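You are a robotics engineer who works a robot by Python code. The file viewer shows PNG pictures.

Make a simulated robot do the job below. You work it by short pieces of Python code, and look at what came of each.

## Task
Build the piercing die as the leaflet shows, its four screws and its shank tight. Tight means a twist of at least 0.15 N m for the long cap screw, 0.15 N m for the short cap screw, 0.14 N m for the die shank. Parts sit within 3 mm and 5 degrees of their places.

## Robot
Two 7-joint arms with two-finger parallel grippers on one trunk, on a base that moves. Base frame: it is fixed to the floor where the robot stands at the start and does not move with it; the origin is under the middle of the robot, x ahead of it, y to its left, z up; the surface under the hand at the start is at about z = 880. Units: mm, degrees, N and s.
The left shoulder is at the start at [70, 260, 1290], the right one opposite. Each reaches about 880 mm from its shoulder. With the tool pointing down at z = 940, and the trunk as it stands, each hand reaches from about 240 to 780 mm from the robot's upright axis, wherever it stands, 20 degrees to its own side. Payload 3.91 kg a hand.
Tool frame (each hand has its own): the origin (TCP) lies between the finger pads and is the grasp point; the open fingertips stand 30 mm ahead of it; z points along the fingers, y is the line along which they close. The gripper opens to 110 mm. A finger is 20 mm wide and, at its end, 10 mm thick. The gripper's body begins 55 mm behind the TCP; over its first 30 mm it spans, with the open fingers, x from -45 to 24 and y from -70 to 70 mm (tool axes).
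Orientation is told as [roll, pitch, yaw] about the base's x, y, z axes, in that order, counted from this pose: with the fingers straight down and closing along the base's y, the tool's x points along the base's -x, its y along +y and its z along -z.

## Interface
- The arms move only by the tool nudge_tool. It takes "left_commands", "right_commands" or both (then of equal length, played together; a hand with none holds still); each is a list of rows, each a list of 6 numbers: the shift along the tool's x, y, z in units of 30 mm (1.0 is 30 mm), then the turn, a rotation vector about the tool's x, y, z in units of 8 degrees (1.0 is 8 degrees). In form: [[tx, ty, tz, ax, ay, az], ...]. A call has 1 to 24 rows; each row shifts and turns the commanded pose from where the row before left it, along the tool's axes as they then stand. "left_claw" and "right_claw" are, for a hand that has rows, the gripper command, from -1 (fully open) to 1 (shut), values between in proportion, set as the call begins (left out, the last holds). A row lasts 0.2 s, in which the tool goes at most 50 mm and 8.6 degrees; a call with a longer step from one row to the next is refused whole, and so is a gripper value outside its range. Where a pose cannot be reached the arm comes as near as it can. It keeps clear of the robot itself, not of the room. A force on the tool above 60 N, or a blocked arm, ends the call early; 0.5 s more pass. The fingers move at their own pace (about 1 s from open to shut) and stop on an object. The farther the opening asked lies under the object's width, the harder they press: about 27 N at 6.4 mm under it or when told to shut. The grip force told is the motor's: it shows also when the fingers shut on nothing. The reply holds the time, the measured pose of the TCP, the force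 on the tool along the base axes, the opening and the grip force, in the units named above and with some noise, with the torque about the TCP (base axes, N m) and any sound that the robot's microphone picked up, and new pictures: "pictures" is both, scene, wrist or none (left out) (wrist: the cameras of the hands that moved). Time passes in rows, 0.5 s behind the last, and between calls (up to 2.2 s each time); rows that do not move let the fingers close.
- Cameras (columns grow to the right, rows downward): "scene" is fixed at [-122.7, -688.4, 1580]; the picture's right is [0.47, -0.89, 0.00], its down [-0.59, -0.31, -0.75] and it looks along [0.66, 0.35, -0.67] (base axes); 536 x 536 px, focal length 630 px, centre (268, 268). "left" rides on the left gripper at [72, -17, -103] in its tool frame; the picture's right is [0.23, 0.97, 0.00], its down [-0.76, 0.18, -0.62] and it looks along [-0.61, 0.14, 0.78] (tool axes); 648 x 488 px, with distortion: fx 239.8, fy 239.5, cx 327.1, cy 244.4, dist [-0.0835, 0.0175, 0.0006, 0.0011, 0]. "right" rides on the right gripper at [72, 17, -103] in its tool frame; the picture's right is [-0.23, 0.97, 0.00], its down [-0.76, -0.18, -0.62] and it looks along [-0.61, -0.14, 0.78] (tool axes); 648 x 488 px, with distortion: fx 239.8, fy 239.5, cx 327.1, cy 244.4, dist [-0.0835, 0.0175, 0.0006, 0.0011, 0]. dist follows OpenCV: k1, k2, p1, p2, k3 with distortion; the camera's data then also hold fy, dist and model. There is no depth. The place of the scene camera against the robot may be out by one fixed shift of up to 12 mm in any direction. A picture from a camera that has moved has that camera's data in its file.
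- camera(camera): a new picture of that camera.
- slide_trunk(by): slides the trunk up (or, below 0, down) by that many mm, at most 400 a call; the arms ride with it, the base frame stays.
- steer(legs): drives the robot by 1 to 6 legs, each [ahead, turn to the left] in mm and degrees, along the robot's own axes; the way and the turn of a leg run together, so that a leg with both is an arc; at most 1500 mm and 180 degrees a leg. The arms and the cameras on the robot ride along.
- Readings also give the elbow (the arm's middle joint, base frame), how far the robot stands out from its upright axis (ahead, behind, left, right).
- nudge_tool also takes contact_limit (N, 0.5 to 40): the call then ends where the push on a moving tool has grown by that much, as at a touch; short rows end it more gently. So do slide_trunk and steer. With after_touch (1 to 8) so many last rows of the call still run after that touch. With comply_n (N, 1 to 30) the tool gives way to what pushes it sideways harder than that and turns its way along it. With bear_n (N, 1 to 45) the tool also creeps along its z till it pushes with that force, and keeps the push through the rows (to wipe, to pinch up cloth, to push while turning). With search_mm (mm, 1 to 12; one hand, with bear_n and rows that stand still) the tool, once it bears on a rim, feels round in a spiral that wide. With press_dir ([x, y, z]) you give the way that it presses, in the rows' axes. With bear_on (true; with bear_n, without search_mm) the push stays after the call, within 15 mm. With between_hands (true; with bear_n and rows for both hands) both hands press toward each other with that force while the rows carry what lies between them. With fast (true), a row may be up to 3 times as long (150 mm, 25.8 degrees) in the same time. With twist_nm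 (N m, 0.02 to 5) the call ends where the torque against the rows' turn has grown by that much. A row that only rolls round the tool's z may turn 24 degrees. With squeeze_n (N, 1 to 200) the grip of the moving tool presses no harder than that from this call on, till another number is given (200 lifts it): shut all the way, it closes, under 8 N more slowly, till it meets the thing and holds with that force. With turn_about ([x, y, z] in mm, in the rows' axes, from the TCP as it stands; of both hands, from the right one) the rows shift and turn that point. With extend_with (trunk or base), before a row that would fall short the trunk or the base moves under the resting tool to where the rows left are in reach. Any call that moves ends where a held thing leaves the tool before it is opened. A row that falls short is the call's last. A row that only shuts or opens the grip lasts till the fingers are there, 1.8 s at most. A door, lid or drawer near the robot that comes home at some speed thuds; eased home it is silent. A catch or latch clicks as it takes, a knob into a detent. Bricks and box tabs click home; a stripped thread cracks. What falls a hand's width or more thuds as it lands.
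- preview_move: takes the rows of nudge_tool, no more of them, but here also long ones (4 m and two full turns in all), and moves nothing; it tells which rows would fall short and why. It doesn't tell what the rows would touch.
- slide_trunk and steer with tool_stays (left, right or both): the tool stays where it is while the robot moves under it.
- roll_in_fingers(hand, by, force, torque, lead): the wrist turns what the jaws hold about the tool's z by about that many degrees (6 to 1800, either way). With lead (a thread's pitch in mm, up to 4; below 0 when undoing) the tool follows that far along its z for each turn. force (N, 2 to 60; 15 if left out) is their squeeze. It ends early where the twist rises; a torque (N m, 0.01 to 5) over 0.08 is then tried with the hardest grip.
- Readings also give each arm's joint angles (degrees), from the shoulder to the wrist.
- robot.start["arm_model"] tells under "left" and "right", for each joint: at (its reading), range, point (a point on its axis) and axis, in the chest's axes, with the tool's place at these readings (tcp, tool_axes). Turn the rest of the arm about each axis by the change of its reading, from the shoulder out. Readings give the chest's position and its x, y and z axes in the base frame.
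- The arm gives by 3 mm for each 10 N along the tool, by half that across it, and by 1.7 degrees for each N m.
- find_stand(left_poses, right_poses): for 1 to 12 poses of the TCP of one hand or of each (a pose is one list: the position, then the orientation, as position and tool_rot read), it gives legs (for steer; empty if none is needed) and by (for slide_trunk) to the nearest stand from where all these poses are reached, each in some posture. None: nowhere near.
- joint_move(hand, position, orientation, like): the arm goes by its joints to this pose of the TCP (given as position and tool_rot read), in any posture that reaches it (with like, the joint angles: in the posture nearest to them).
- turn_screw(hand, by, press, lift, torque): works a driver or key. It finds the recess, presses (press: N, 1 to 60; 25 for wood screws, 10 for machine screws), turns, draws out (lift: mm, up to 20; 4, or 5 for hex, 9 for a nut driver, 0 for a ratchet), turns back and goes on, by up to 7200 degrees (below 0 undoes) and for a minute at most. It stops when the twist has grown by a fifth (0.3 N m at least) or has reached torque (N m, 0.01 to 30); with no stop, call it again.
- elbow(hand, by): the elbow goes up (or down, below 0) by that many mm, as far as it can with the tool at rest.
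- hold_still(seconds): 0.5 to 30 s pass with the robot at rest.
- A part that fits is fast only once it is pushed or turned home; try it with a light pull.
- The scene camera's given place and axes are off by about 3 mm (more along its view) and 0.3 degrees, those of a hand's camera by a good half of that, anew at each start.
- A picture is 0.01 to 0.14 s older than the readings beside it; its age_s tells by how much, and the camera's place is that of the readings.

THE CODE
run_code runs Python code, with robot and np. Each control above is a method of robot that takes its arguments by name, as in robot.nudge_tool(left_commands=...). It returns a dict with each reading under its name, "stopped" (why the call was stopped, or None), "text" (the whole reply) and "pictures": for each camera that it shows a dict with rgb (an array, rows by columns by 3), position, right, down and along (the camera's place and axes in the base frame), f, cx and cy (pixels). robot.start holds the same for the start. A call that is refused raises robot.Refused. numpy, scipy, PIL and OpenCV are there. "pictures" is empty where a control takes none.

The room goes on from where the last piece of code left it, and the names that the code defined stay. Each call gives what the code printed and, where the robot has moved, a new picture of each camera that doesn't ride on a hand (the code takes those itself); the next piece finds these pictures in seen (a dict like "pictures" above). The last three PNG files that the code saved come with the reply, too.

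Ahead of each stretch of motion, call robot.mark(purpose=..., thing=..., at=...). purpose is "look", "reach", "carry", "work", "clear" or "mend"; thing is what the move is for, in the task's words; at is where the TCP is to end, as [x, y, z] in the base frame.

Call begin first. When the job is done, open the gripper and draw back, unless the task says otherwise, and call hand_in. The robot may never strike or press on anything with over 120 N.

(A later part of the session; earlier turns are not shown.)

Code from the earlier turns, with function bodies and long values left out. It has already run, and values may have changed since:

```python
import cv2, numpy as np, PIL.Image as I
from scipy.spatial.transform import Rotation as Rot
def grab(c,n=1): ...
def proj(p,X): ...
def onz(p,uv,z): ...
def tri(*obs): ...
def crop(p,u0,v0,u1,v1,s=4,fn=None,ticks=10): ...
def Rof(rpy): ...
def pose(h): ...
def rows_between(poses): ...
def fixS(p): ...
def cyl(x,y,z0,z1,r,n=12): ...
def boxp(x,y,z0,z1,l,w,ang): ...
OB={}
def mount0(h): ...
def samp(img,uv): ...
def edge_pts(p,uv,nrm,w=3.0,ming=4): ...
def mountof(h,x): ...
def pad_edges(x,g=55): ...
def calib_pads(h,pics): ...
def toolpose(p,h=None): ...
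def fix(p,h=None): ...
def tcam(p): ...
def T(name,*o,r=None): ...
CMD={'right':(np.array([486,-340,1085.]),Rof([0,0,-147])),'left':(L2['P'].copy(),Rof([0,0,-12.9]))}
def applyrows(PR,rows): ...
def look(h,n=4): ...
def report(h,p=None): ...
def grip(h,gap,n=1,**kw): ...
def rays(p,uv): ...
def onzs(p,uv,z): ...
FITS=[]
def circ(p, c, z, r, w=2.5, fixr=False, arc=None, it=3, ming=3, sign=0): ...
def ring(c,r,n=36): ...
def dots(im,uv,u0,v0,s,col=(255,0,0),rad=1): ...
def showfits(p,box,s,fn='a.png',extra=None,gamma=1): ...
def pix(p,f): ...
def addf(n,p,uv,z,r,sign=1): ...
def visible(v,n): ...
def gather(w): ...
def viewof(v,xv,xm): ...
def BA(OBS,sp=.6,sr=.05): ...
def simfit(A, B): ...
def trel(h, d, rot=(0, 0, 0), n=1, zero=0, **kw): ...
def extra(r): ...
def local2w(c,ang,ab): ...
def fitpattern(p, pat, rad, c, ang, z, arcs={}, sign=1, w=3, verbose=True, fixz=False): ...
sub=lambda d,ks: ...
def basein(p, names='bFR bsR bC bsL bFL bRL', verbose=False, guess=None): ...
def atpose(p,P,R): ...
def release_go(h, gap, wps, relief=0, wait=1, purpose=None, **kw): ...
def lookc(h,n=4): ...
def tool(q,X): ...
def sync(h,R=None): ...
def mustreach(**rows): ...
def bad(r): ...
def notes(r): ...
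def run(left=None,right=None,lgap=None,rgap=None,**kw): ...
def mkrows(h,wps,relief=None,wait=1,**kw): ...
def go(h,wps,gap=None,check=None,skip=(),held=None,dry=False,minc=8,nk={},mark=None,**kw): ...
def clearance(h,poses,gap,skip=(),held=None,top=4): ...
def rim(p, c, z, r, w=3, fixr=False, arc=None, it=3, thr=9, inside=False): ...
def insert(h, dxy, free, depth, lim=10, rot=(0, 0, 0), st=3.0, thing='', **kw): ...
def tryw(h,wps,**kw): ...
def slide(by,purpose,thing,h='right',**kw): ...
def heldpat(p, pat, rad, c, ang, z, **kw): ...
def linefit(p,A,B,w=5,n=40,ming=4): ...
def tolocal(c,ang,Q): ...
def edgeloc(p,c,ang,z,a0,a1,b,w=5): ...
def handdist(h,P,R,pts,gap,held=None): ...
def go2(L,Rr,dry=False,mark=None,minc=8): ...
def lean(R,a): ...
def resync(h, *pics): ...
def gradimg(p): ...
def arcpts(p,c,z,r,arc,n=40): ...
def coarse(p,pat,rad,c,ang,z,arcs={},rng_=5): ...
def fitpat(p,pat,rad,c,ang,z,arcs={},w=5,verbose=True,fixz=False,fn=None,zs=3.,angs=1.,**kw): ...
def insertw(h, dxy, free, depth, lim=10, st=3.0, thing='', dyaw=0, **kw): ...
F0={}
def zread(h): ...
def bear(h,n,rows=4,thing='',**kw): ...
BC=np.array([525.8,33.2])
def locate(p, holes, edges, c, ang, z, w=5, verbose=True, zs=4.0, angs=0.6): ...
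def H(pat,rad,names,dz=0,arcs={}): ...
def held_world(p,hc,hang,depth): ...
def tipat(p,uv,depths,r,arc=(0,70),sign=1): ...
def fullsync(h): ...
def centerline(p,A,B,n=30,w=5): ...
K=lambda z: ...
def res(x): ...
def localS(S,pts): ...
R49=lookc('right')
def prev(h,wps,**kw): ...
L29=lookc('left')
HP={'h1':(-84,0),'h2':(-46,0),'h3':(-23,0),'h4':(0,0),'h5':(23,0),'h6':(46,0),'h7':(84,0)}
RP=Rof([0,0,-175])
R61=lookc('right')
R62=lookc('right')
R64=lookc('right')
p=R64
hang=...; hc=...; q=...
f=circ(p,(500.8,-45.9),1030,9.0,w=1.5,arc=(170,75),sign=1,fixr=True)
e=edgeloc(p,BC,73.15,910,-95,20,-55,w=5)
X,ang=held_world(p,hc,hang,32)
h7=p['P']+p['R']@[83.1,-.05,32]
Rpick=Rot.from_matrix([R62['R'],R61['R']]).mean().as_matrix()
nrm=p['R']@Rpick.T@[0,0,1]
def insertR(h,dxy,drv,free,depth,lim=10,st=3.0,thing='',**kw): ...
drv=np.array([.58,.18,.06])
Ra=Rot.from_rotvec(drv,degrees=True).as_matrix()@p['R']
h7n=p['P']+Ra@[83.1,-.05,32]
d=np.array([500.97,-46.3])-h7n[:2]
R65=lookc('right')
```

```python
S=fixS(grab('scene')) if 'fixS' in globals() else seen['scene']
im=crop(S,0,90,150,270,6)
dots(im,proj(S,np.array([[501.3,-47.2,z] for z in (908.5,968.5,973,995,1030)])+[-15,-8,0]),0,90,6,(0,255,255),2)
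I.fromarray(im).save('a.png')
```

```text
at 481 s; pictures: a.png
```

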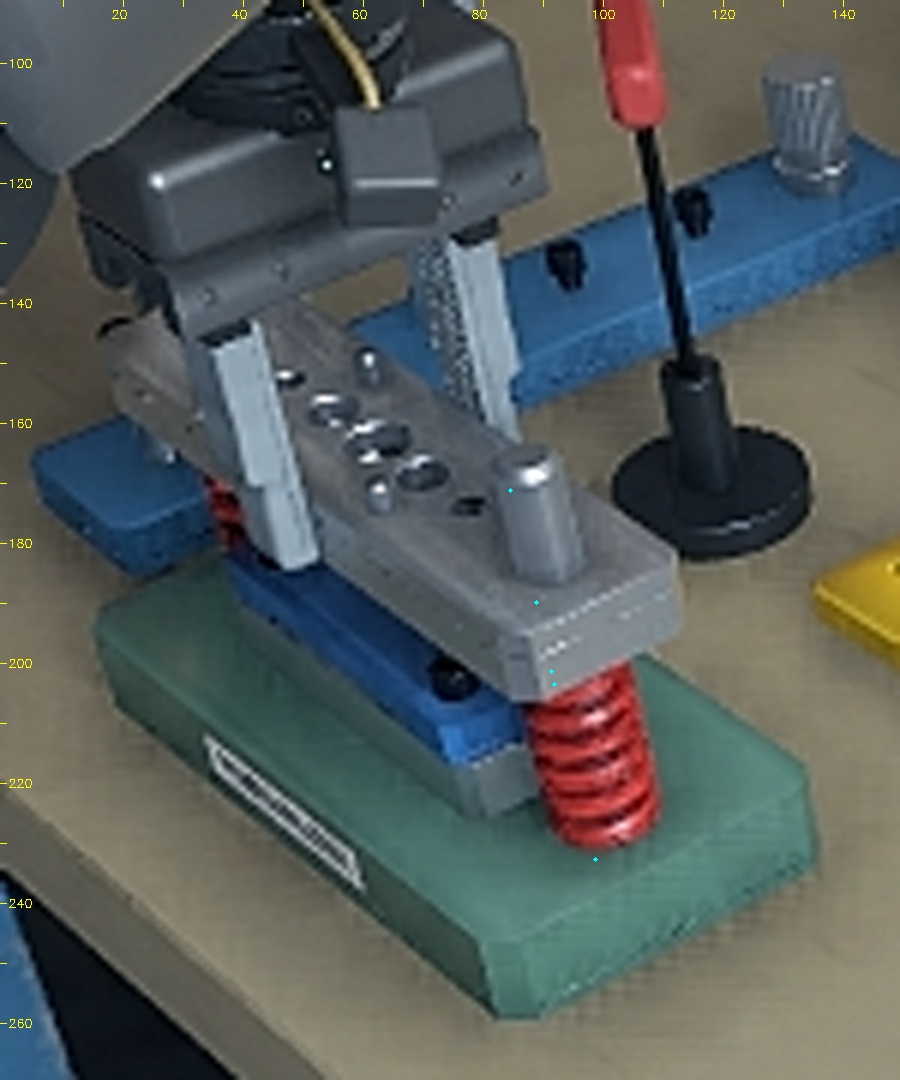

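```python
r=bear('right',14,rows=4,thing='punch holder')
R66=lookc('right'); print(CMD['right'][0])
```

```text
right t 481.5 pos [525.2, 32.6, 1005.4] rot [0.0, -0.4, 73.2] F [1.5, 0.7, 7.3] T [-0.11, -0.17, -0.05] gap 56.0 27.1 q [105, -8, -111, 125, -62, -1, 134] stop None
  >> left_mean force: [0.05, -0.15, -0.08]
  >> right_mean force: [0.74, -0.1, 5.24]
sank 0.1
 cam-pose [ 524.48   32.99 1004.43] [ 0.1  -0.36 73.3 ] | reading-cmd [ 0.4  -0.71  2.49] [-0.2  -0.3  -0.01] | cam-cmd [-0.32 -0.32  1.52] [-0.2  -0.19  0.09]
[ 524.8    33.31 1002.91]
at 482 s; pictures: scene
```

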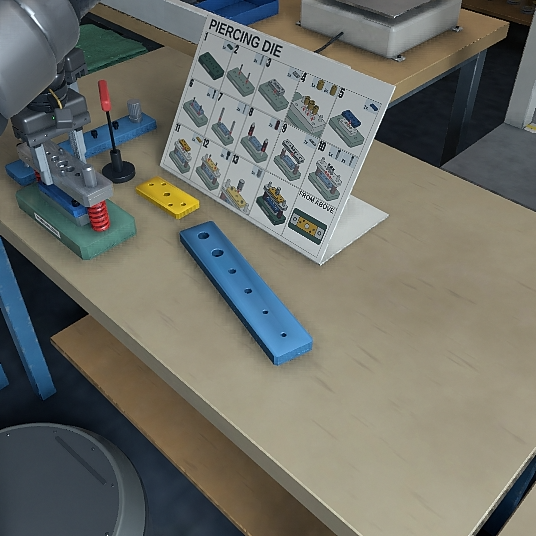

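```python
L32=lookc('left'); p=L32; FITS.clear()
I.fromarray(crop(p,280,70,400,230,6)).save('a.png')
I.fromarray(crop(R64,100,20,280,240,4)).save('b.png')
```

```text
cam-pose [ 688.87  175.69 1003.17] [  -0.17    0.06 -174.97] | reading-cmd [ 0.9 -0.8 -0.4] [ 0.09  0.11 -0.  ] | cam-cmd [ 0.87  0.69 -1.83] [ 0.17 -0.05  0.03]
at 482 s; pictures: a.png, b.png
```

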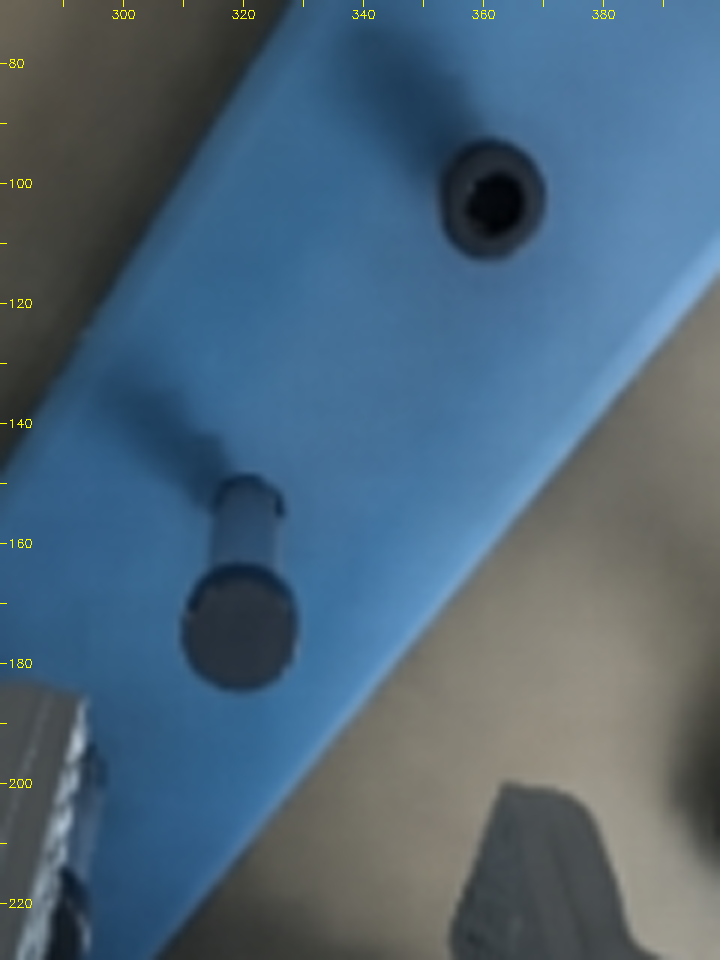

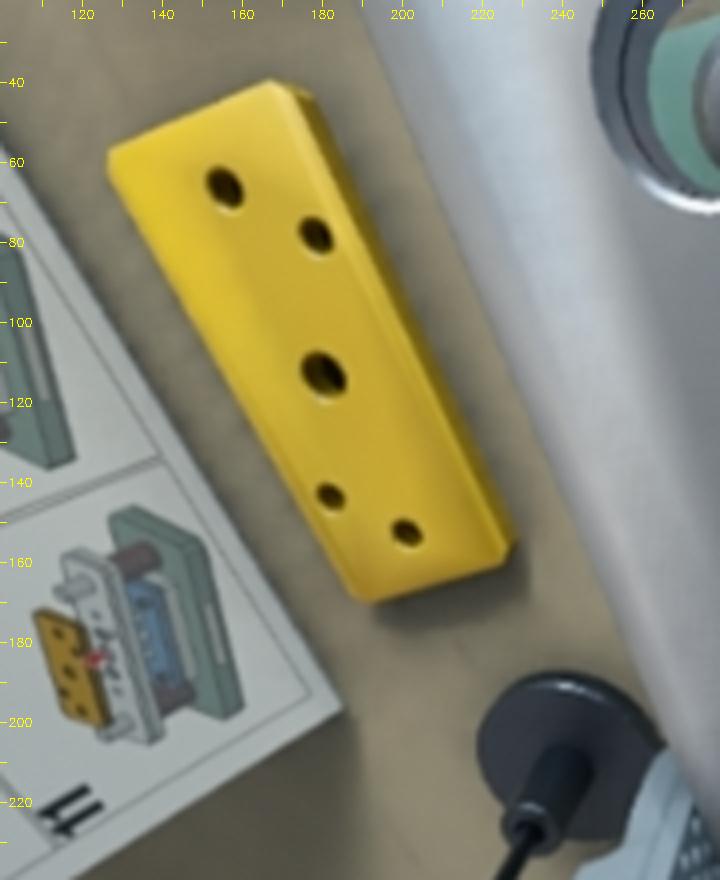

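```python
p=L32; FITS.clear()
ff=circ(p,onz(p,(320.6,154.5),897),897,5.4,w=2,arc=(0,90),sign=1); print('foot',ff)
for z in (938,942,946,950):
    print('head',circ(p,onz(p,(319.3,175),z),z,7,w=2.5,arc=(180,100),sign=1))
print('screw',[circ(p,onz(p,(361.5,103),z),z,6.5,w=2.5,arc=(180,100),sign=1) for z in (908,914,920)])
showfits(p,(300,140,345,195),12,'a.png')
YP={'y1':np.array([-46.,0]),'y2':np.array([-30.,-17]),'y3':np.array([0.,0]),'y4':np.array([46.,0]),'y5':np.array([30.,17])}
YR={'y1':4.6,'y2':4.,'y3':5.6,'y4':4.6,'y5':4.}
p=R64
c,a,z=locate(p,H(YP,YR,'y1 y2 y3 y4 y5'),[],(650.5,-76.7),74,890.5,zs=5,angs=3)
for uv in [(100,57),(185,197)]: X=onz(p,uv,880); print(X,tolocal(c,a,X))
for uv in [(126,59),(168,40),(192,170),(226,156)]: X=onz(p,uv,z); print(X,tolocal(c,a,X))
```

```text
foot [692.5  181.41 897.     5.44   0.09  50.  ]
head [690.   180.86 938.     7.1    0.08  50.  ]
head [691.6  181.24 942.     6.92   0.08  50.  ]
head [693.22 181.63 946.     6.76   0.08  50.  ]
head [694.84 182.02 950.     6.6    0.07  50.  ]
screw [array([742.11, 165.16, 908.  ,   6.64,   0.07,  50.  ]), array([742.59, 166.14, 914.  ,   6.44,   0.06,  50.  ]), array([743.09, 167.11, 920.  ,   6.25,   0.06,  50.  ])]
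located [651.17 -76.35] 74.07 891.32 | y1 [0.02 0.04] r4.4 y2 [-0.03 -0.08] r4.1 y3 [-0.03  0.07] r5.9 y4 [0.06 0.13] r4.2 y5 [-0.02 -0.17] r3.9 | edges []
[ 688.64 -161.88  880.  ] [-71.96  59.51]
[738.35  -0.82 880.  ] [96.57 63.11]
[ 659.57 -141.48  891.32] [-60.32  25.96]
[ 610.34 -128.21  891.32] [-61.07 -25.02]
[690.52 -23.14 891.32] [61.97 23.24]
[640.3  -13.24 891.32] [ 57.71 -27.77]
at 482 s; pictures: a.png
```

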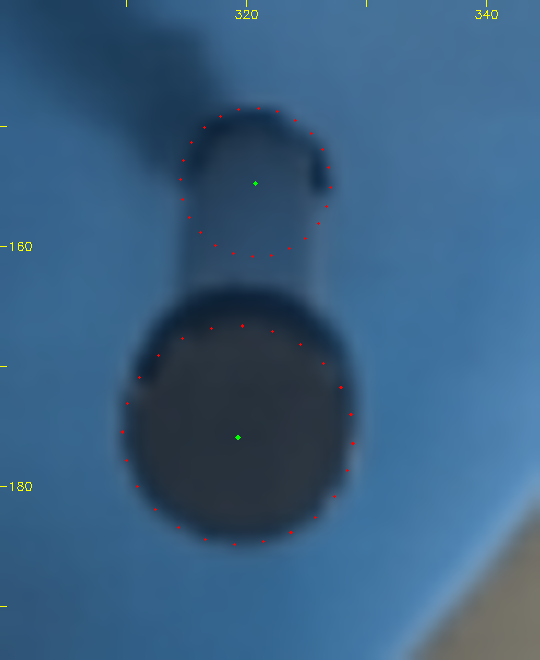

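```python
I.fromarray(crop(R49,110,10,290,220,5)).save('a.png')
I.fromarray(crop(L29,300,0,648,200,3)).save('b.png')
```

```text
at 482 s; pictures: a.png, b.png
```

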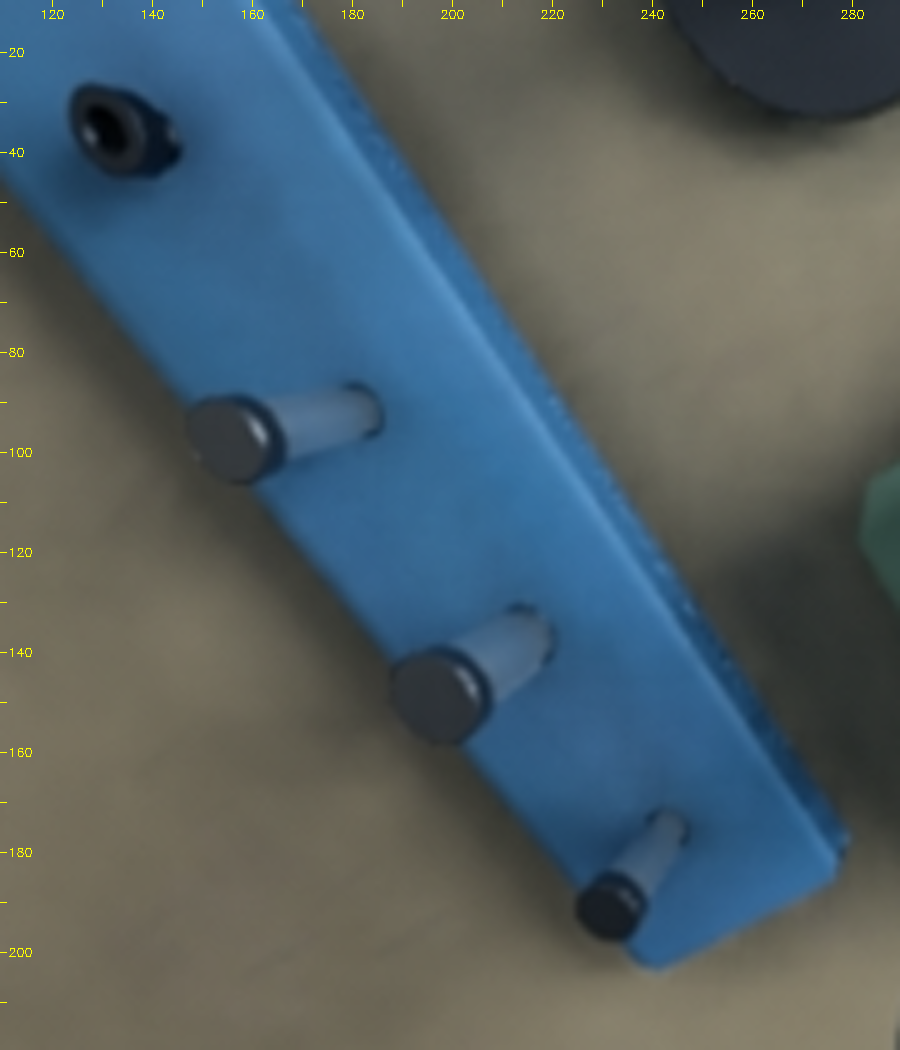

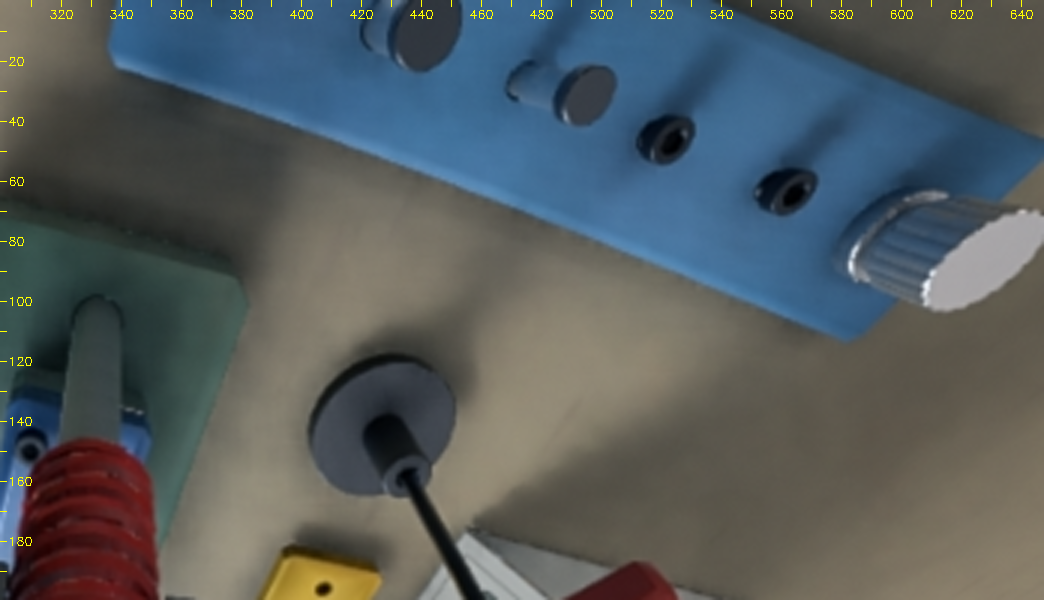

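```python
print('pun3 top',tri((R49,(155.3,97.3)),(L32,(319.3,175.9)),(L29,(495.8,31.2))))
print('pun3 foot',tri((R49,(181,91.5)),(L32,(320.7,154.7))))
print('scr a top',tri((R49,(131,35.3)),(L32,(361.9,103.7)),(L29,(523.3,45.8))))
print('pun2 top',onz(R49,(196.8,149.2),946),onz(R49,(196.8,149.2),949),'foot',onz(R49,(214.3,137),899.2), tri((R49,(196.8,149.2)),(L29,(442.3,10.5))))
print('pun1 top',onz(R49,(231.2,191.8),946),'foot',onz(R49,(243,175.5),899.2))
print('scr b',tri((L32,(413.8,32)),(L29,(564,63.3))))
print('shank top',[onz(L29,(628,86),z) for z in (945,950,955)], onz(L29,(600,77),905))
```

```text
pun3 top (array([693.29, 180.96, 946.12]), [0.14, 0.68, 0.64])
pun3 foot (array([693.29, 181.5 , 899.1 ]), [0.15, 0.15])
scr a top (array([742.33, 165.1 , 912.53]), [0.12, 0.36, 0.36])
pun2 top [643.95 196.9  946.  ] [643.42 195.15 949.  ] foot [644.06 197.81 899.2 ] (array([643.62, 195.27, 948.93]), [0.19, 0.19])
pun1 top [594.95 212.8  946.  ] foot [594.59 213.95 899.2 ]
scr b (array([792.03, 149.46, 911.72]), [0.67, 0.67])
shank top [array([839.33, 134.13, 945.  ]), array([834.09, 135.51, 950.  ]), array([828.85, 136.89, 955.  ])] [844.37 133.4  905.  ]
at 482 s; pictures: none, as the robot has not moved
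```

```python
HZ=994.
OB['holder']=boxp(525.6,33.3,972,HZ,222,56,73.15)
OB['pin1']=cyl(*local2w(BC,73.15,[30,17]),HZ,HZ+9,3.5); OB['pin2']=cyl(*local2w(BC,73.15,[-30,-17]),HZ,HZ+9,3.5)
OB['pun1']=cyl(594.8,213.5,897,946,7); OB['pun2']=cyl(644,197.4,897,946,9); OB['pun3']=cyl(693.2,181.3,897,946,7)
P=CMD['right'][0]; R74=Rof([0,0,74])
GP=np.array([693.0,181.4,969.5])
Ld=dict(wps=[(GP[0],GP[1],985),(GP,RP)],gap=28,skip=('pun3',),delay=2,step=15,rad=8)
Rd=dict(wps=[(P[0],P[1],1072),(545,-40,1080),(np.array([585,-190,1075.]),R74)],gap=72,relief=3,wait=2)
r=go2(Ld,Rd,mark=('reach','punch (small, first)','left'),minc=5)
L33=lookc('left'); R67=lookc('right')
I.fromarray(crop(L33,270,130,390,260,6)).save('a.png')
I.fromarray(R67['rgb']).save('b.png')
```

```text
left 6 clearance [(24.4, 'key', 'body', 0), (28.3, 'pun2', 'tip', 2), (42.5, 'rackL', 'tip', 4), (75.8, 'holder', 'box', 4)]
right 12 clearance [(7.1, 'holder', 'tip', 0), (18.8, 'pilB', 'tip', 4), (22.8, 'pin1', 'fing', 0), (23.4, 'pin2', 'tip', 1)]
left t 484.5 pos [692.6, 181.7, 969.6] rot [-0.1, -0.1, -175.0] F [-0.6, 0.1, 0.1] T [0.01, -0.01, 0.03] gap 27.7 0.2 q [97, 24, -114, 115, -68, -3, 17] stop None
right t 484.5 pos [585.5, -188.7, 1072.9] rot [-0.1, 0.2, 73.9] F [-0.6, 0.6, 0.2] T [-0.01, 0.0, 0.02] gap 71.7 0.0 q [114, 30, -116, 127, -67, 9, 98] stop None
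 cam-pose [695.22 181.34 969.43] [  -0.11    0.03 -174.94] | reading-cmd [-0.4  0.3  0.1] [ 0.09  0.11 -0.  ] | cam-cmd [ 2.22 -0.06 -0.07] [ 0.11 -0.02  0.06]
 cam-pose [ 584.61 -190.39 1072.6 ] [ 0.03  0.16 73.86] | reading-cmd [ 0.5  1.3 -2.1] [-0.22 -0.04 -0.1 ] | cam-cmd [-0.39 -0.39 -2.4 ] [-0.14  0.07 -0.14]
at 484 s; pictures: scene, a.png, b.png
```

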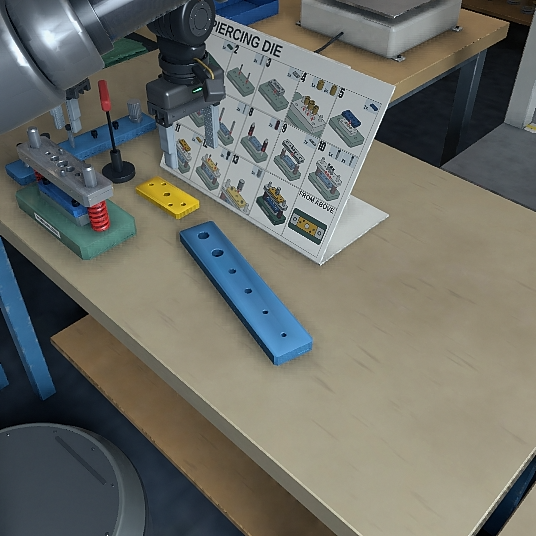

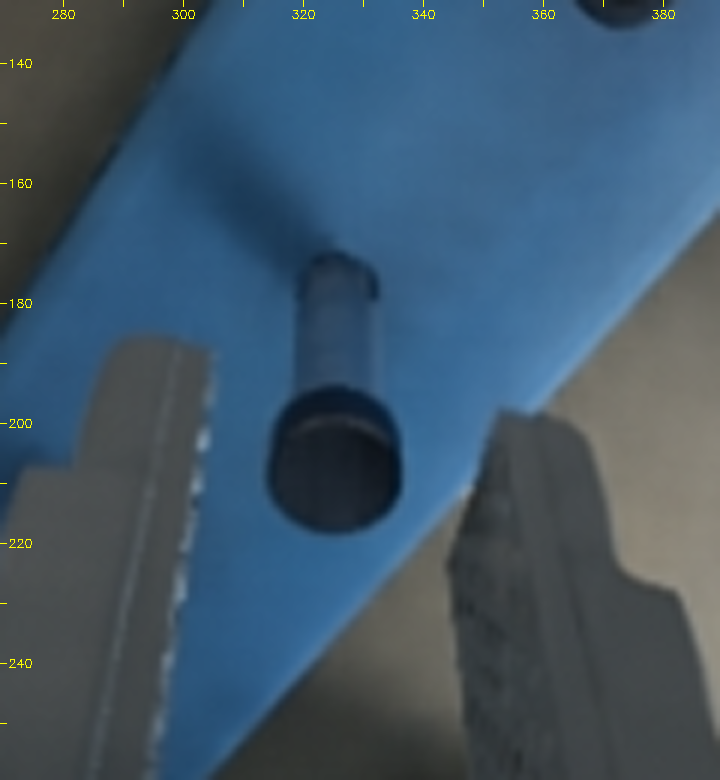

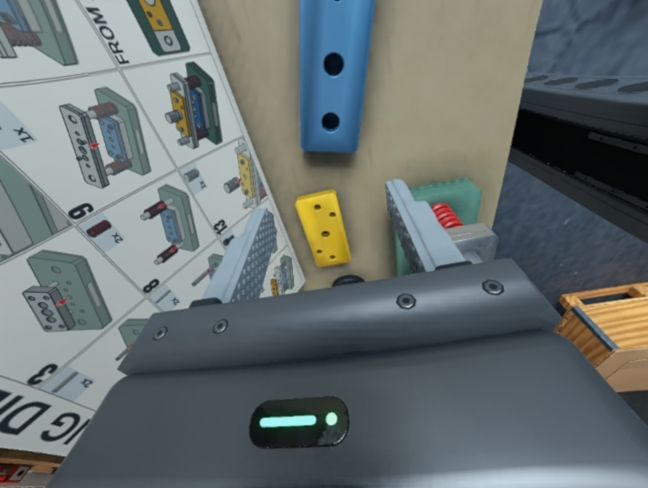

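```python
p=L33; FITS.clear()
t=tipat(p,(325.2,208.5),[22,24,26],6.85,arc=(180,90),sign=1)
t=tipat(p,(325.2,203),[28,30,32],6.85,arc=(0,60),sign=1)
t=tipat(p,(325.7,177.5),[71],5.4,arc=(0,80),sign=1)
robot.mark(purpose='reach',thing='punch (small, first)',at=GP.tolist())
r=grip('left',0)
L34=lookc('left')
I.fromarray(crop(L34,270,130,390,260,6)).save('a.png')
```

```text
tip [array([ 1.66, -0.61, 22.  ]), array([ 0.39, -0.34, 24.  ]), array([-0.85, -0.04, 26.  ])]
tip [array([ 1.51, -0.58, 28.  ]), array([ 0.56, -0.36, 30.  ]), array([-0.39, -0.15, 32.  ])]
tip [array([ 0.25, -0.15, 71.  ])]
left t 485.2 pos [692.8, 181.6, 969.5] rot [-0.1, -0.1, -175.0] F [-0.3, 1.3, 0.2] T [0.03, 0.04, 0.01] gap 12.7 26.7 q [97, 24, -114, 115, -68, -3, 17] stop None
  >> left_mean force: [0.34, 0.1, 0.22]
  >> right_mean force: [0.06, -0.16, 0.03]
 cam-pose [695.41 181.21 969.35] [  -0.09    0.02 -174.94] | reading-cmd [-0.2  0.2  0. ] [ 0.09  0.11 -0.  ] | cam-cmd [ 2.41 -0.19 -0.15] [ 0.09 -0.01  0.06]
at 485 s; pictures: scene, a.png
```

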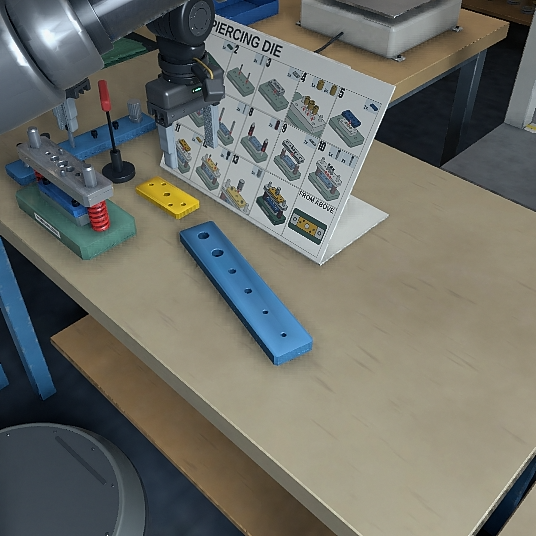

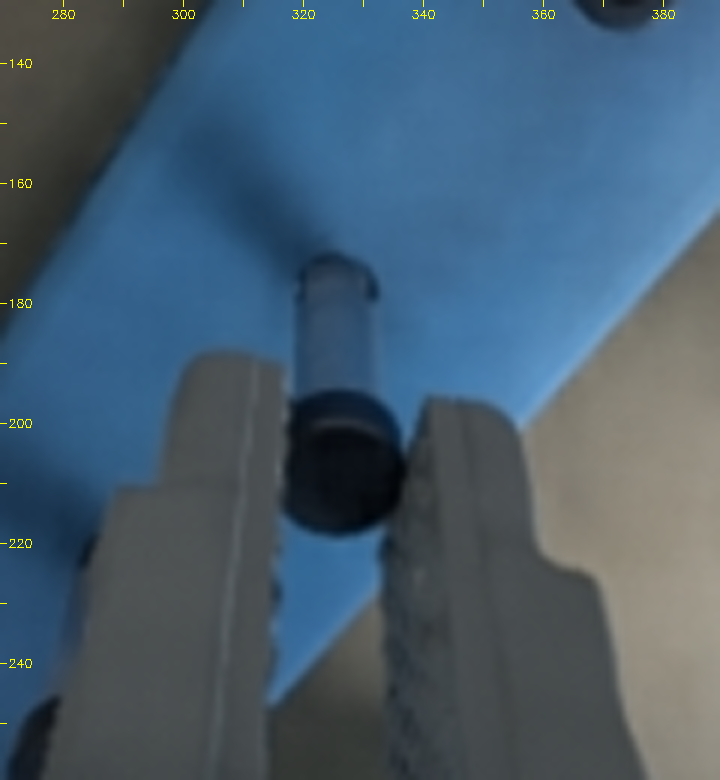

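```python
OB.pop('pun3',None)
HELDP=[-8,8,-8,8,24,92]
tg=local2w((525.6,33.3),73.15,[-23,0]); print(tg)
wps=[(GP[0],GP[1],1030),(665,160,1090),(590,70,1112),(np.r_[tg,1108.],RP)]
r=go('left',wps,held=HELDP,skip=('rackL',),mark=('carry','punch (small, first)'),rad=25)
L35=lookc('left')
I.fromarray(crop(L35,240,90,420,240,5)).save('a.png')
```

```text
[518.93  11.29]
clearance [(14.6, 'pin2', 'held', 10), (15.2, 'pin1', 'held', 7), (22.0, 'holder', 'held', 10), (27.4, 'pun2', 'held', 2)]
left t 487.7 pos [517.7, 10.4, 1106.2] rot [-0.1, -0.1, -175.0] F [-0.3, 0.1, -1.1] T [-0.01, 0.01, 0.02] gap 12.7 26.7 q [115, -8, -97, 123, -68, 15, 60] stop None
 cam-pose [ 520.52   10.68 1106.74] [  -0.2    -0.08 -174.93] | reading-cmd [-1.23 -0.89 -1.8 ] [ 0.09  0.11 -0.  ] | cam-cmd [ 1.59 -0.61 -1.26] [0.19 0.09 0.07]
at 488 s; pictures: scene, a.png
```

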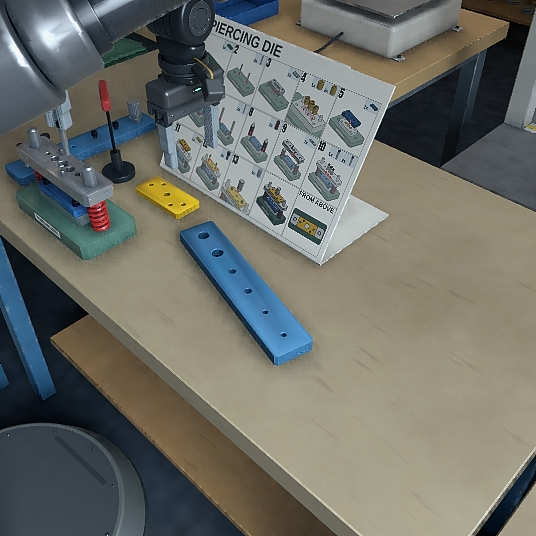

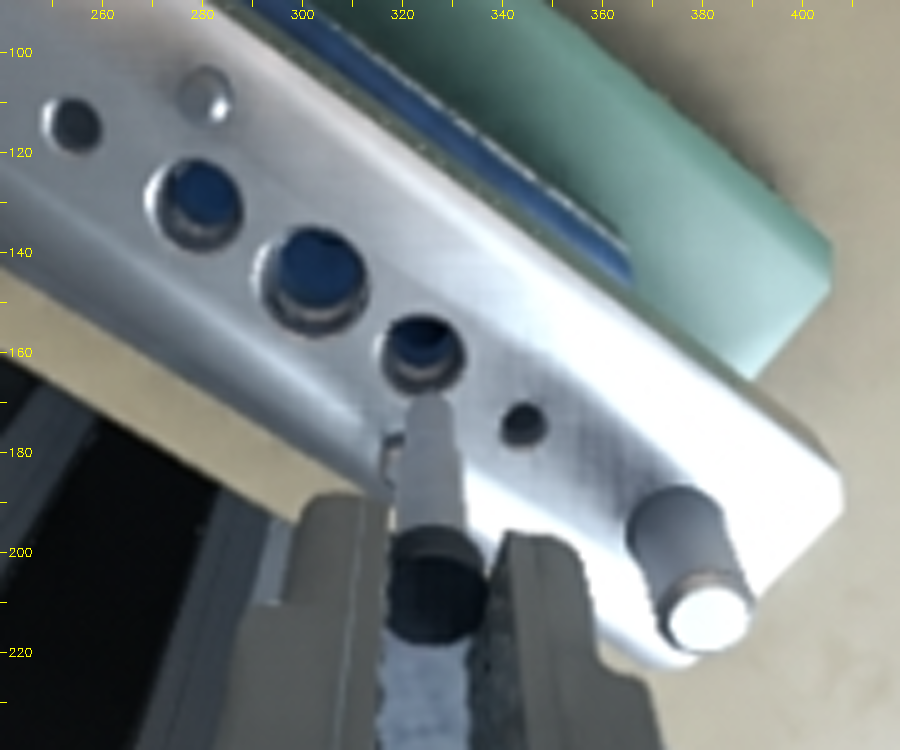

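```python
p=L35; FITS.clear()
HR2={'h1':10.1,'h2':4.6,'h3':8.2,'h4':10.1,'h5':8.2,'h6':4.6,'h7':10.1}
c,a,z=locate(p,H(HP,HR2,'h2 h3 h4 h5 h6'),[],(525.6,33.3),73.15,995.5,zs=5,angs=1)
print('h3',local2w(c,a,[-23,0]))
t=tipat(p,(325.2,173),[82,85,88,91],4,arc=(0,70),sign=0)
t2=tipat(p,(326.5,208.5),[24],6.7,arc=(180,90),sign=1)
showfits(p,(305,145,350,225),11,'a.png')
S=fixS(grab('scene'))
im=crop(S,40,90,100,170,12)
dots(im,proj(S,np.array([pose('left')[0]-[0,0,d] for d in (30,80,85,90,95)])),40,90,12,(255,0,0),2)
I.fromarray(im).save('b.png')
```

```text
located [523.93  34.91] 73.26 995.17 | h2 [-0.11 -0.04] r4.3 h3 [0.02 0.01] r7.7 h4 [0.18 0.03] r9.6 h5 [-0.03 -0.01] r7.6 h6 [-0.04 -0.01] r4.2 | edges []
h3 [517.31  12.88]
tip [array([-0.03, -0.5 , 82.  ]), array([-1.09, -0.26, 85.  ]), array([-2.21,  0.05, 88.  ]), array([-3.31,  0.35, 91.  ])]
tip [array([ 0.12,  0.15, 24.  ])]
at 488 s; pictures: a.png, b.png
```

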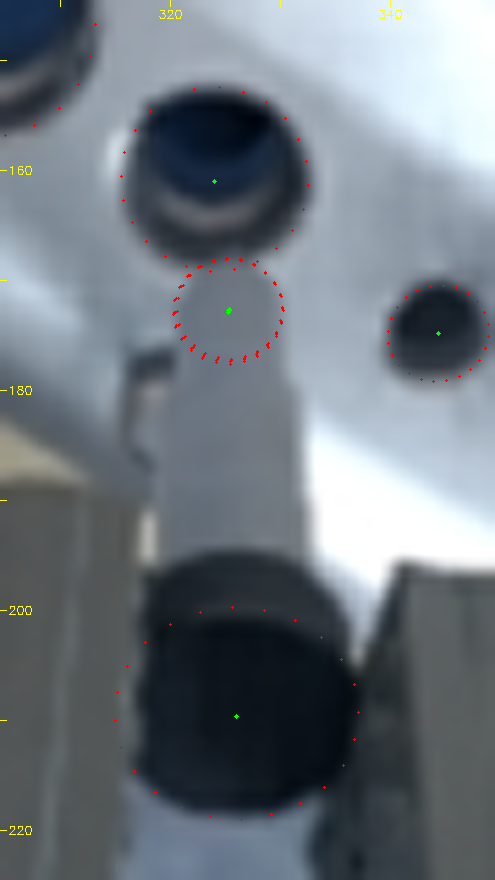

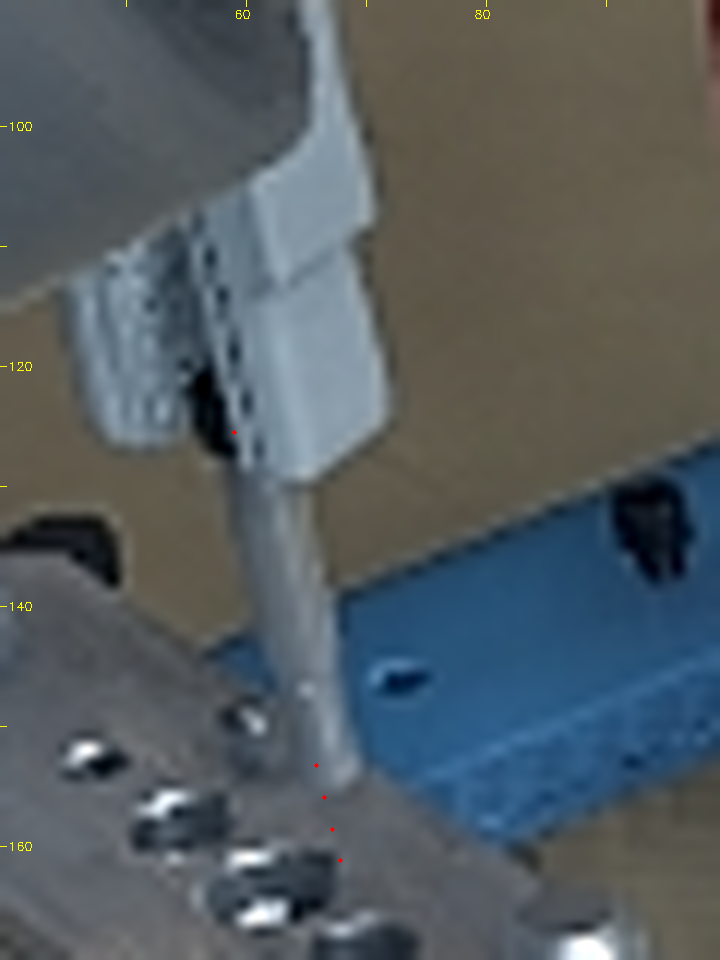

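```python
tipw=p['P']+p['R']@[.15,-.45,82]; d=local2w(c,a,[-23,0])-tipw[:2]; print(d)
F0['left']=-.5
r=insertw('left',d,24,58,lim=6,st=3.0,thing='punch (small, first)')
L36=lookc('left')
I.fromarray(crop(L36,240,110,420,260,5)).save('a.png')
```

```text
[-1.59  0.93]
left t 492.9 pos [517.4, 10.9, 1026.2] rot [-0.1, -0.1, -175.0] F [-1.0, 1.1, 2.8] T [0.02, 0.02, 0.03] gap 12.7 27.3 q [106, -11, -106, 122, -66, 4, 59] stop None
went down 80.8 of 82
 cam-pose [ 519.3    11.51 1025.14] [  -0.01   -0.11 -174.92] | reading-cmd [ 0.06 -1.32  0.2 ] [ 0.09  0.11 -0.  ] | cam-cmd [ 1.95 -0.71 -0.86] [-0.    0.11  0.08]
at 493 s; pictures: scene, a.png
```

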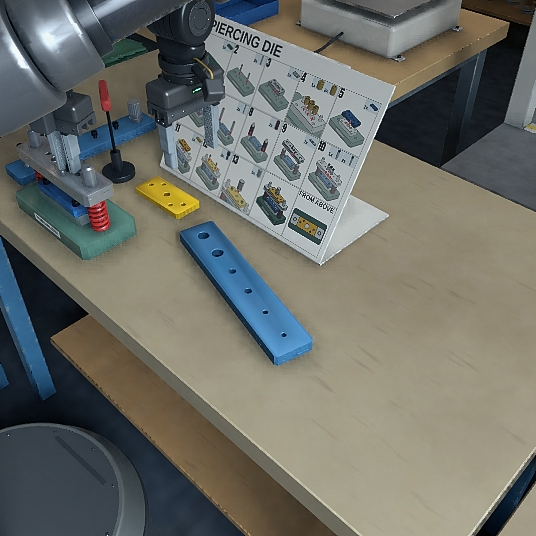

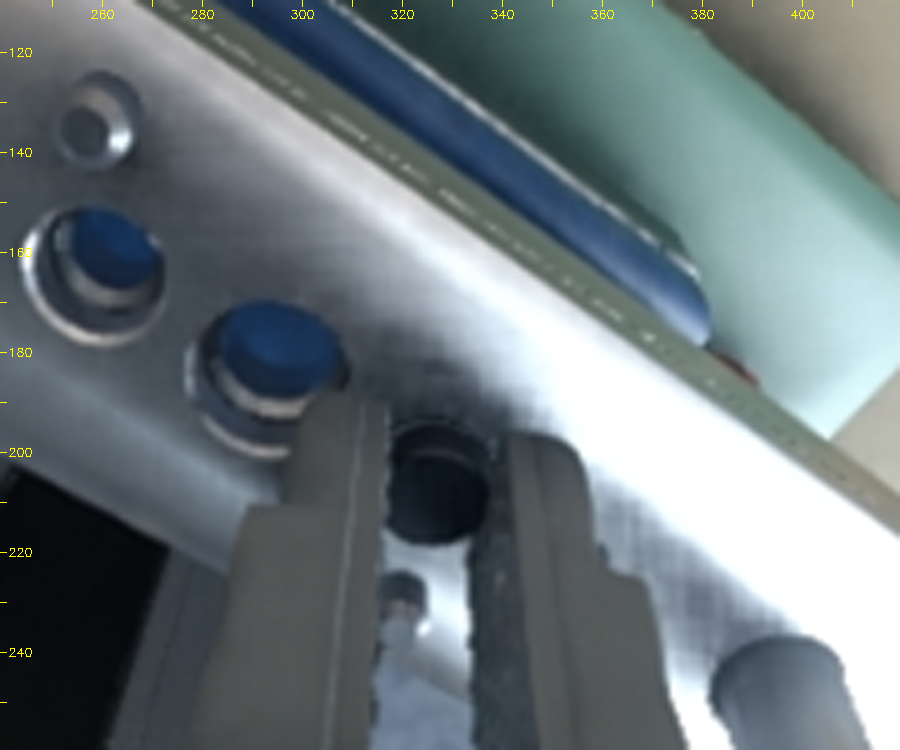

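```python
P=CMD['left'][0]
GP=np.array([644.0,197.6,969.5])
wps=[(P[0],P[1],1060),(570,45,1070),(625,150,1050),(GP[0],GP[1],1005),(GP,RP)]
r=go('left',wps,gap=32,skip=('holder','pun2'),relief=1.5,wait=2,mark=('reach','punch (big)'),rad=25,minc=3)
L37=lookc('left'); p=L37; FITS.clear()
I.fromarray(crop(p,270,130,390,260,6)).save('a.png')
```

```text
clearance [(12.6, 'pin2', 'tip', 0), (18.0, 'pilA', 'tip', 3), (19.6, 'pilB', 'fing', 0), (26.7, 'pin1', 'tip', 1)]
left t 495.7 pos [645.1, 197.5, 967.9] rot [-0.1, -0.1, -175.0] F [0.1, 0.0, -0.5] T [-0.02, 0.0, -0.01] gap 31.6 0.1 q [99, 24, -119, 127, -65, -8, 26] stop None
 cam-pose [646.61 199.34 969.4 ] [  -0.03   -0.08 -174.99] | reading-cmd [ 1.1 -0.1 -1.6] [ 0.09  0.11 -0.  ] | cam-cmd [ 2.61  1.74 -0.1 ] [0.02 0.09 0.01]
at 496 s; pictures: scene, a.png
```

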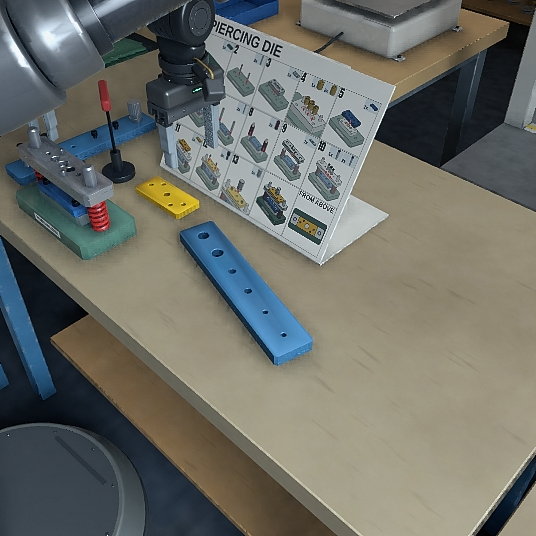

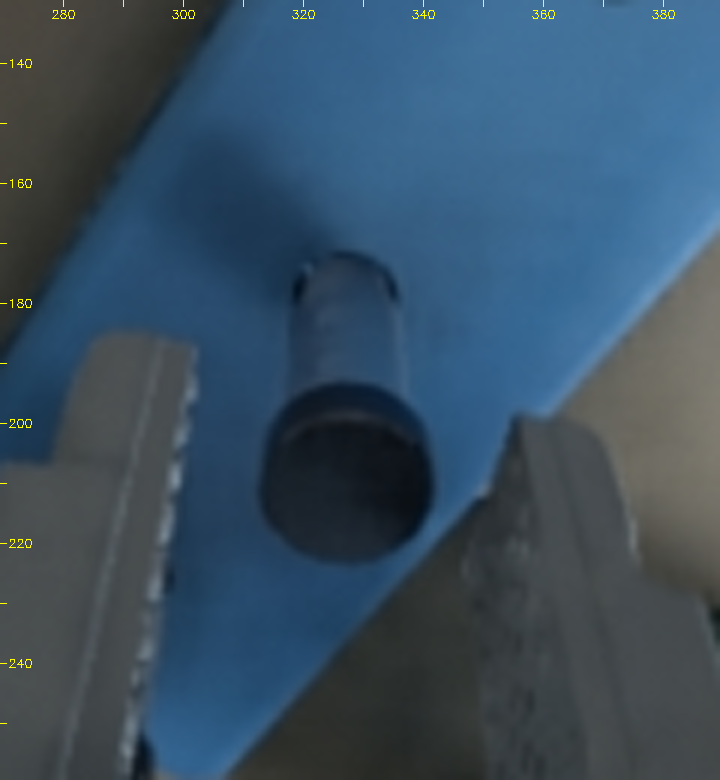

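```python
t=tipat(p,(327,211),[22,23,24],8.7,arc=(180,90),sign=1)
t3=tipat(p,(327,179.5),[70],7.3,arc=(0,80),sign=1)
e=t[1]; dG=RP@[e[0],e[1]-.2,0]; print(dG)
GP=GP+dG+[0,0,.4]
r=go('left',[(GP,RP)],gap=0,check=32,skip=('pun2',))
OB.pop('pun2',None)
tg=np.array([524.0,34.6])
wps=[(GP[0],GP[1],1030),(630,170,1085),(585,80,1105),(np.r_[tg,1102.],RP)]
r=go('left',wps,held=[-9,9,-9,9,24,85],skip=('rackL',),mark=('carry','punch (big)'),rad=25)
L38=lookc('left')
I.fromarray(crop(L38,240,90,420,240,5)).save('a.png')
```

```text
tip [array([ 0.16,  0.9 , 22.  ]), array([-0.5 ,  1.07, 23.  ]), array([-1.15,  1.26, 24.  ])]
tip [array([-0.98,  1.  , 70.  ])]
[-0.43 -0.91  0.  ]
clearance [(30.1, 'pun1', 'tip', 1), (42.5, 'rackL', 'tip', 0), (49.3, 'holder', 'body', 1), (55.3, 'key', 'body', 1)]
left t 496.6 pos [644.3, 196.1, 968.8] rot [-0.1, -0.1, -175.0] F [0.1, 0.2, 0.7] T [0.01, 0.0, -0.02] gap 16.9 27.0 q [99, 24, -119, 127, -65, -8, 27] stop None
clearance [(14.8, 'pin1', 'held', 7), (20.5, 'holder', 'held', 5), (22.9, 'pin2', 'held', 9), (23.4, 'pilA', 'held', 6)]
left t 498.9 pos [524.0, 34.5, 1101.3] rot [-0.1, -0.1, -175.0] F [-0.3, -0.3, -1.7] T [0.02, -0.02, -0.01] gap 16.9 27.1 q [116, -5, -99, 127, -65, 14, 61] stop None
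 cam-pose [ 526.01   35.83 1101.29] [  -0.14   -0.02 -174.98] | reading-cmd [ 0.  -0.1 -0.7] [ 0.09  0.11 -0.  ] | cam-cmd [ 2.01  1.23 -0.71] [0.14 0.04 0.02]
at 499 s; pictures: scene, a.png
```

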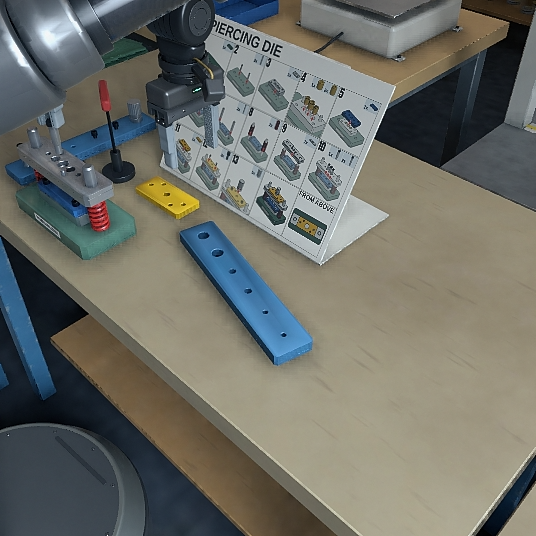

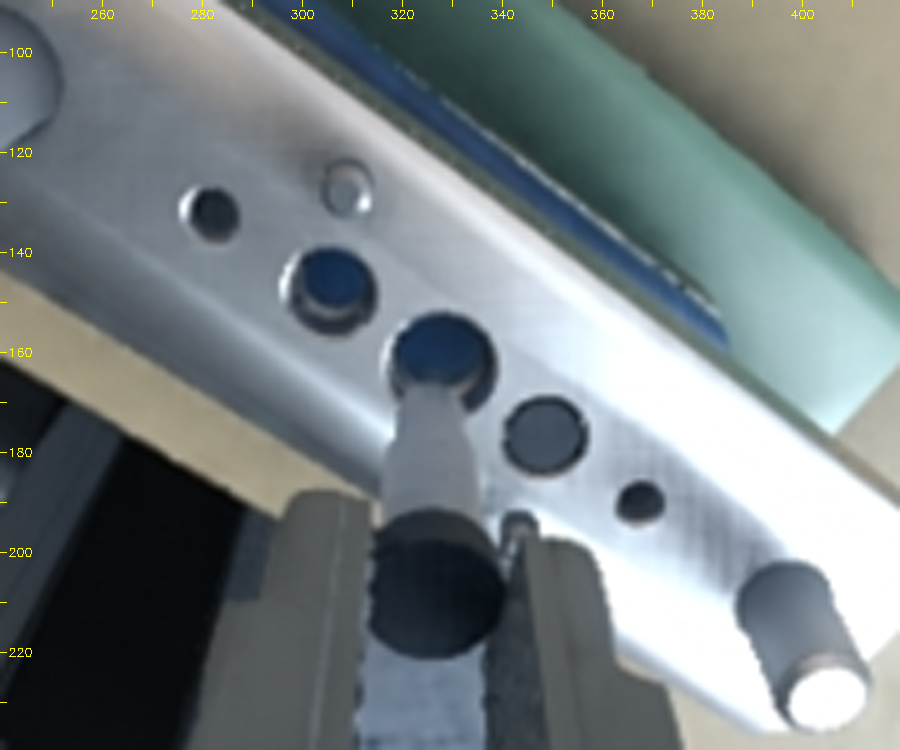

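```python
p=L38; FITS.clear()
HR3={'h2':4.3,'h3':7.7,'h4':9.6,'h5':7.7,'h6':4.3}
c,a,z=locate(p,H(HP,HR3,'h2 h3 h4 h5 h6',arcs={'h4':(0,100)}),[],(524,34.6),73.2,995.3,zs=5,angs=1)
t=tipat(p,(325.5,172),[80,82,84],5.6,arc=(0,60),sign=-1)
t2=tipat(p,(326.5,209.5),[23,24],8.7,arc=(180,70),sign=1)
showfits(p,(305,145,365,225),10,'a.png')
```

```text
located [523.54  32.7 ] 73.29 994.78 | h2 [-0.04 -0.12] r4.6 h3 [0.02 0.12] r8.0 h4 [ 0.   -0.02] r9.8 h5 [0.05 0.13] r7.6 h6 [-0.03 -0.1 ] r4.2 | edges []
tip [array([ 0.68, -0.36, 80.  ]), array([-0.04, -0.19, 82.  ]), array([-0.75, -0.02, 84.  ])]
tip [array([ 0.82, -0.09, 23.  ]), array([ 0.17,  0.04, 24.  ])]
at 499 s; pictures: a.png
```

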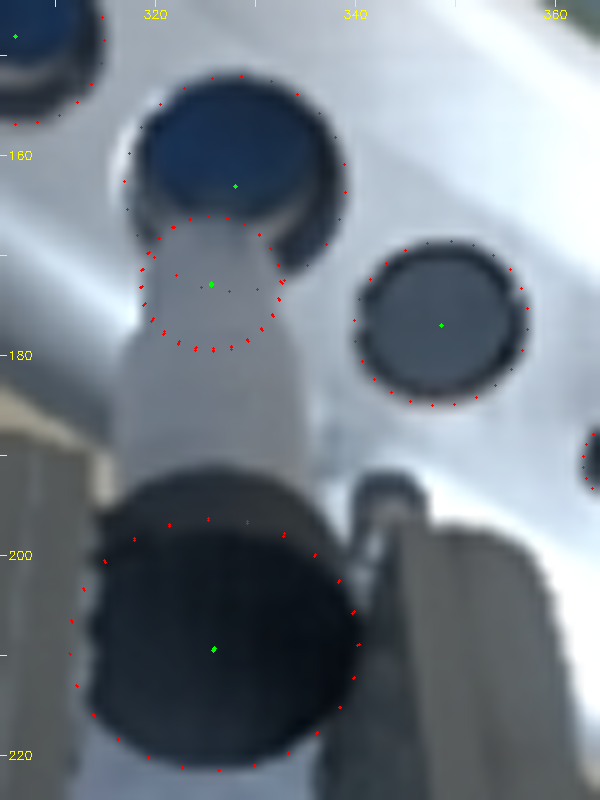

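```python
tipw=p['P']+p['R']@[0,-.2,82]; d=c-tipw[:2]; print(d)
F0['left']=-1
r=insertw('left',d,20,55.6,lim=6,st=3.0,thing='punch (big)')
L39=lookc('left')
I.fromarray(crop(L39,240,110,420,260,5)).save('a.png')
```

```text
[-0.33 -2.26]
left t 503.9 pos [525.5, 31.9, 1025.6] rot [-0.1, -0.2, -175.0] F [-0.9, 0.6, 0.3] T [0.04, -0.05, 0.0] gap 16.9 27.2 q [107, -8, -108, 125, -64, 3, 59] stop None
went down 75.7 of 75.6
 cam-pose [ 526.52   33.27 1025.67] [  -0.18   -0.02 -174.95] | reading-cmd [ 1.83 -0.44 -0.8 ] [ 0.08  0.21 -0.  ] | cam-cmd [ 2.86  0.93 -0.73] [0.17 0.03 0.05]
at 504 s; pictures: scene, a.png
```

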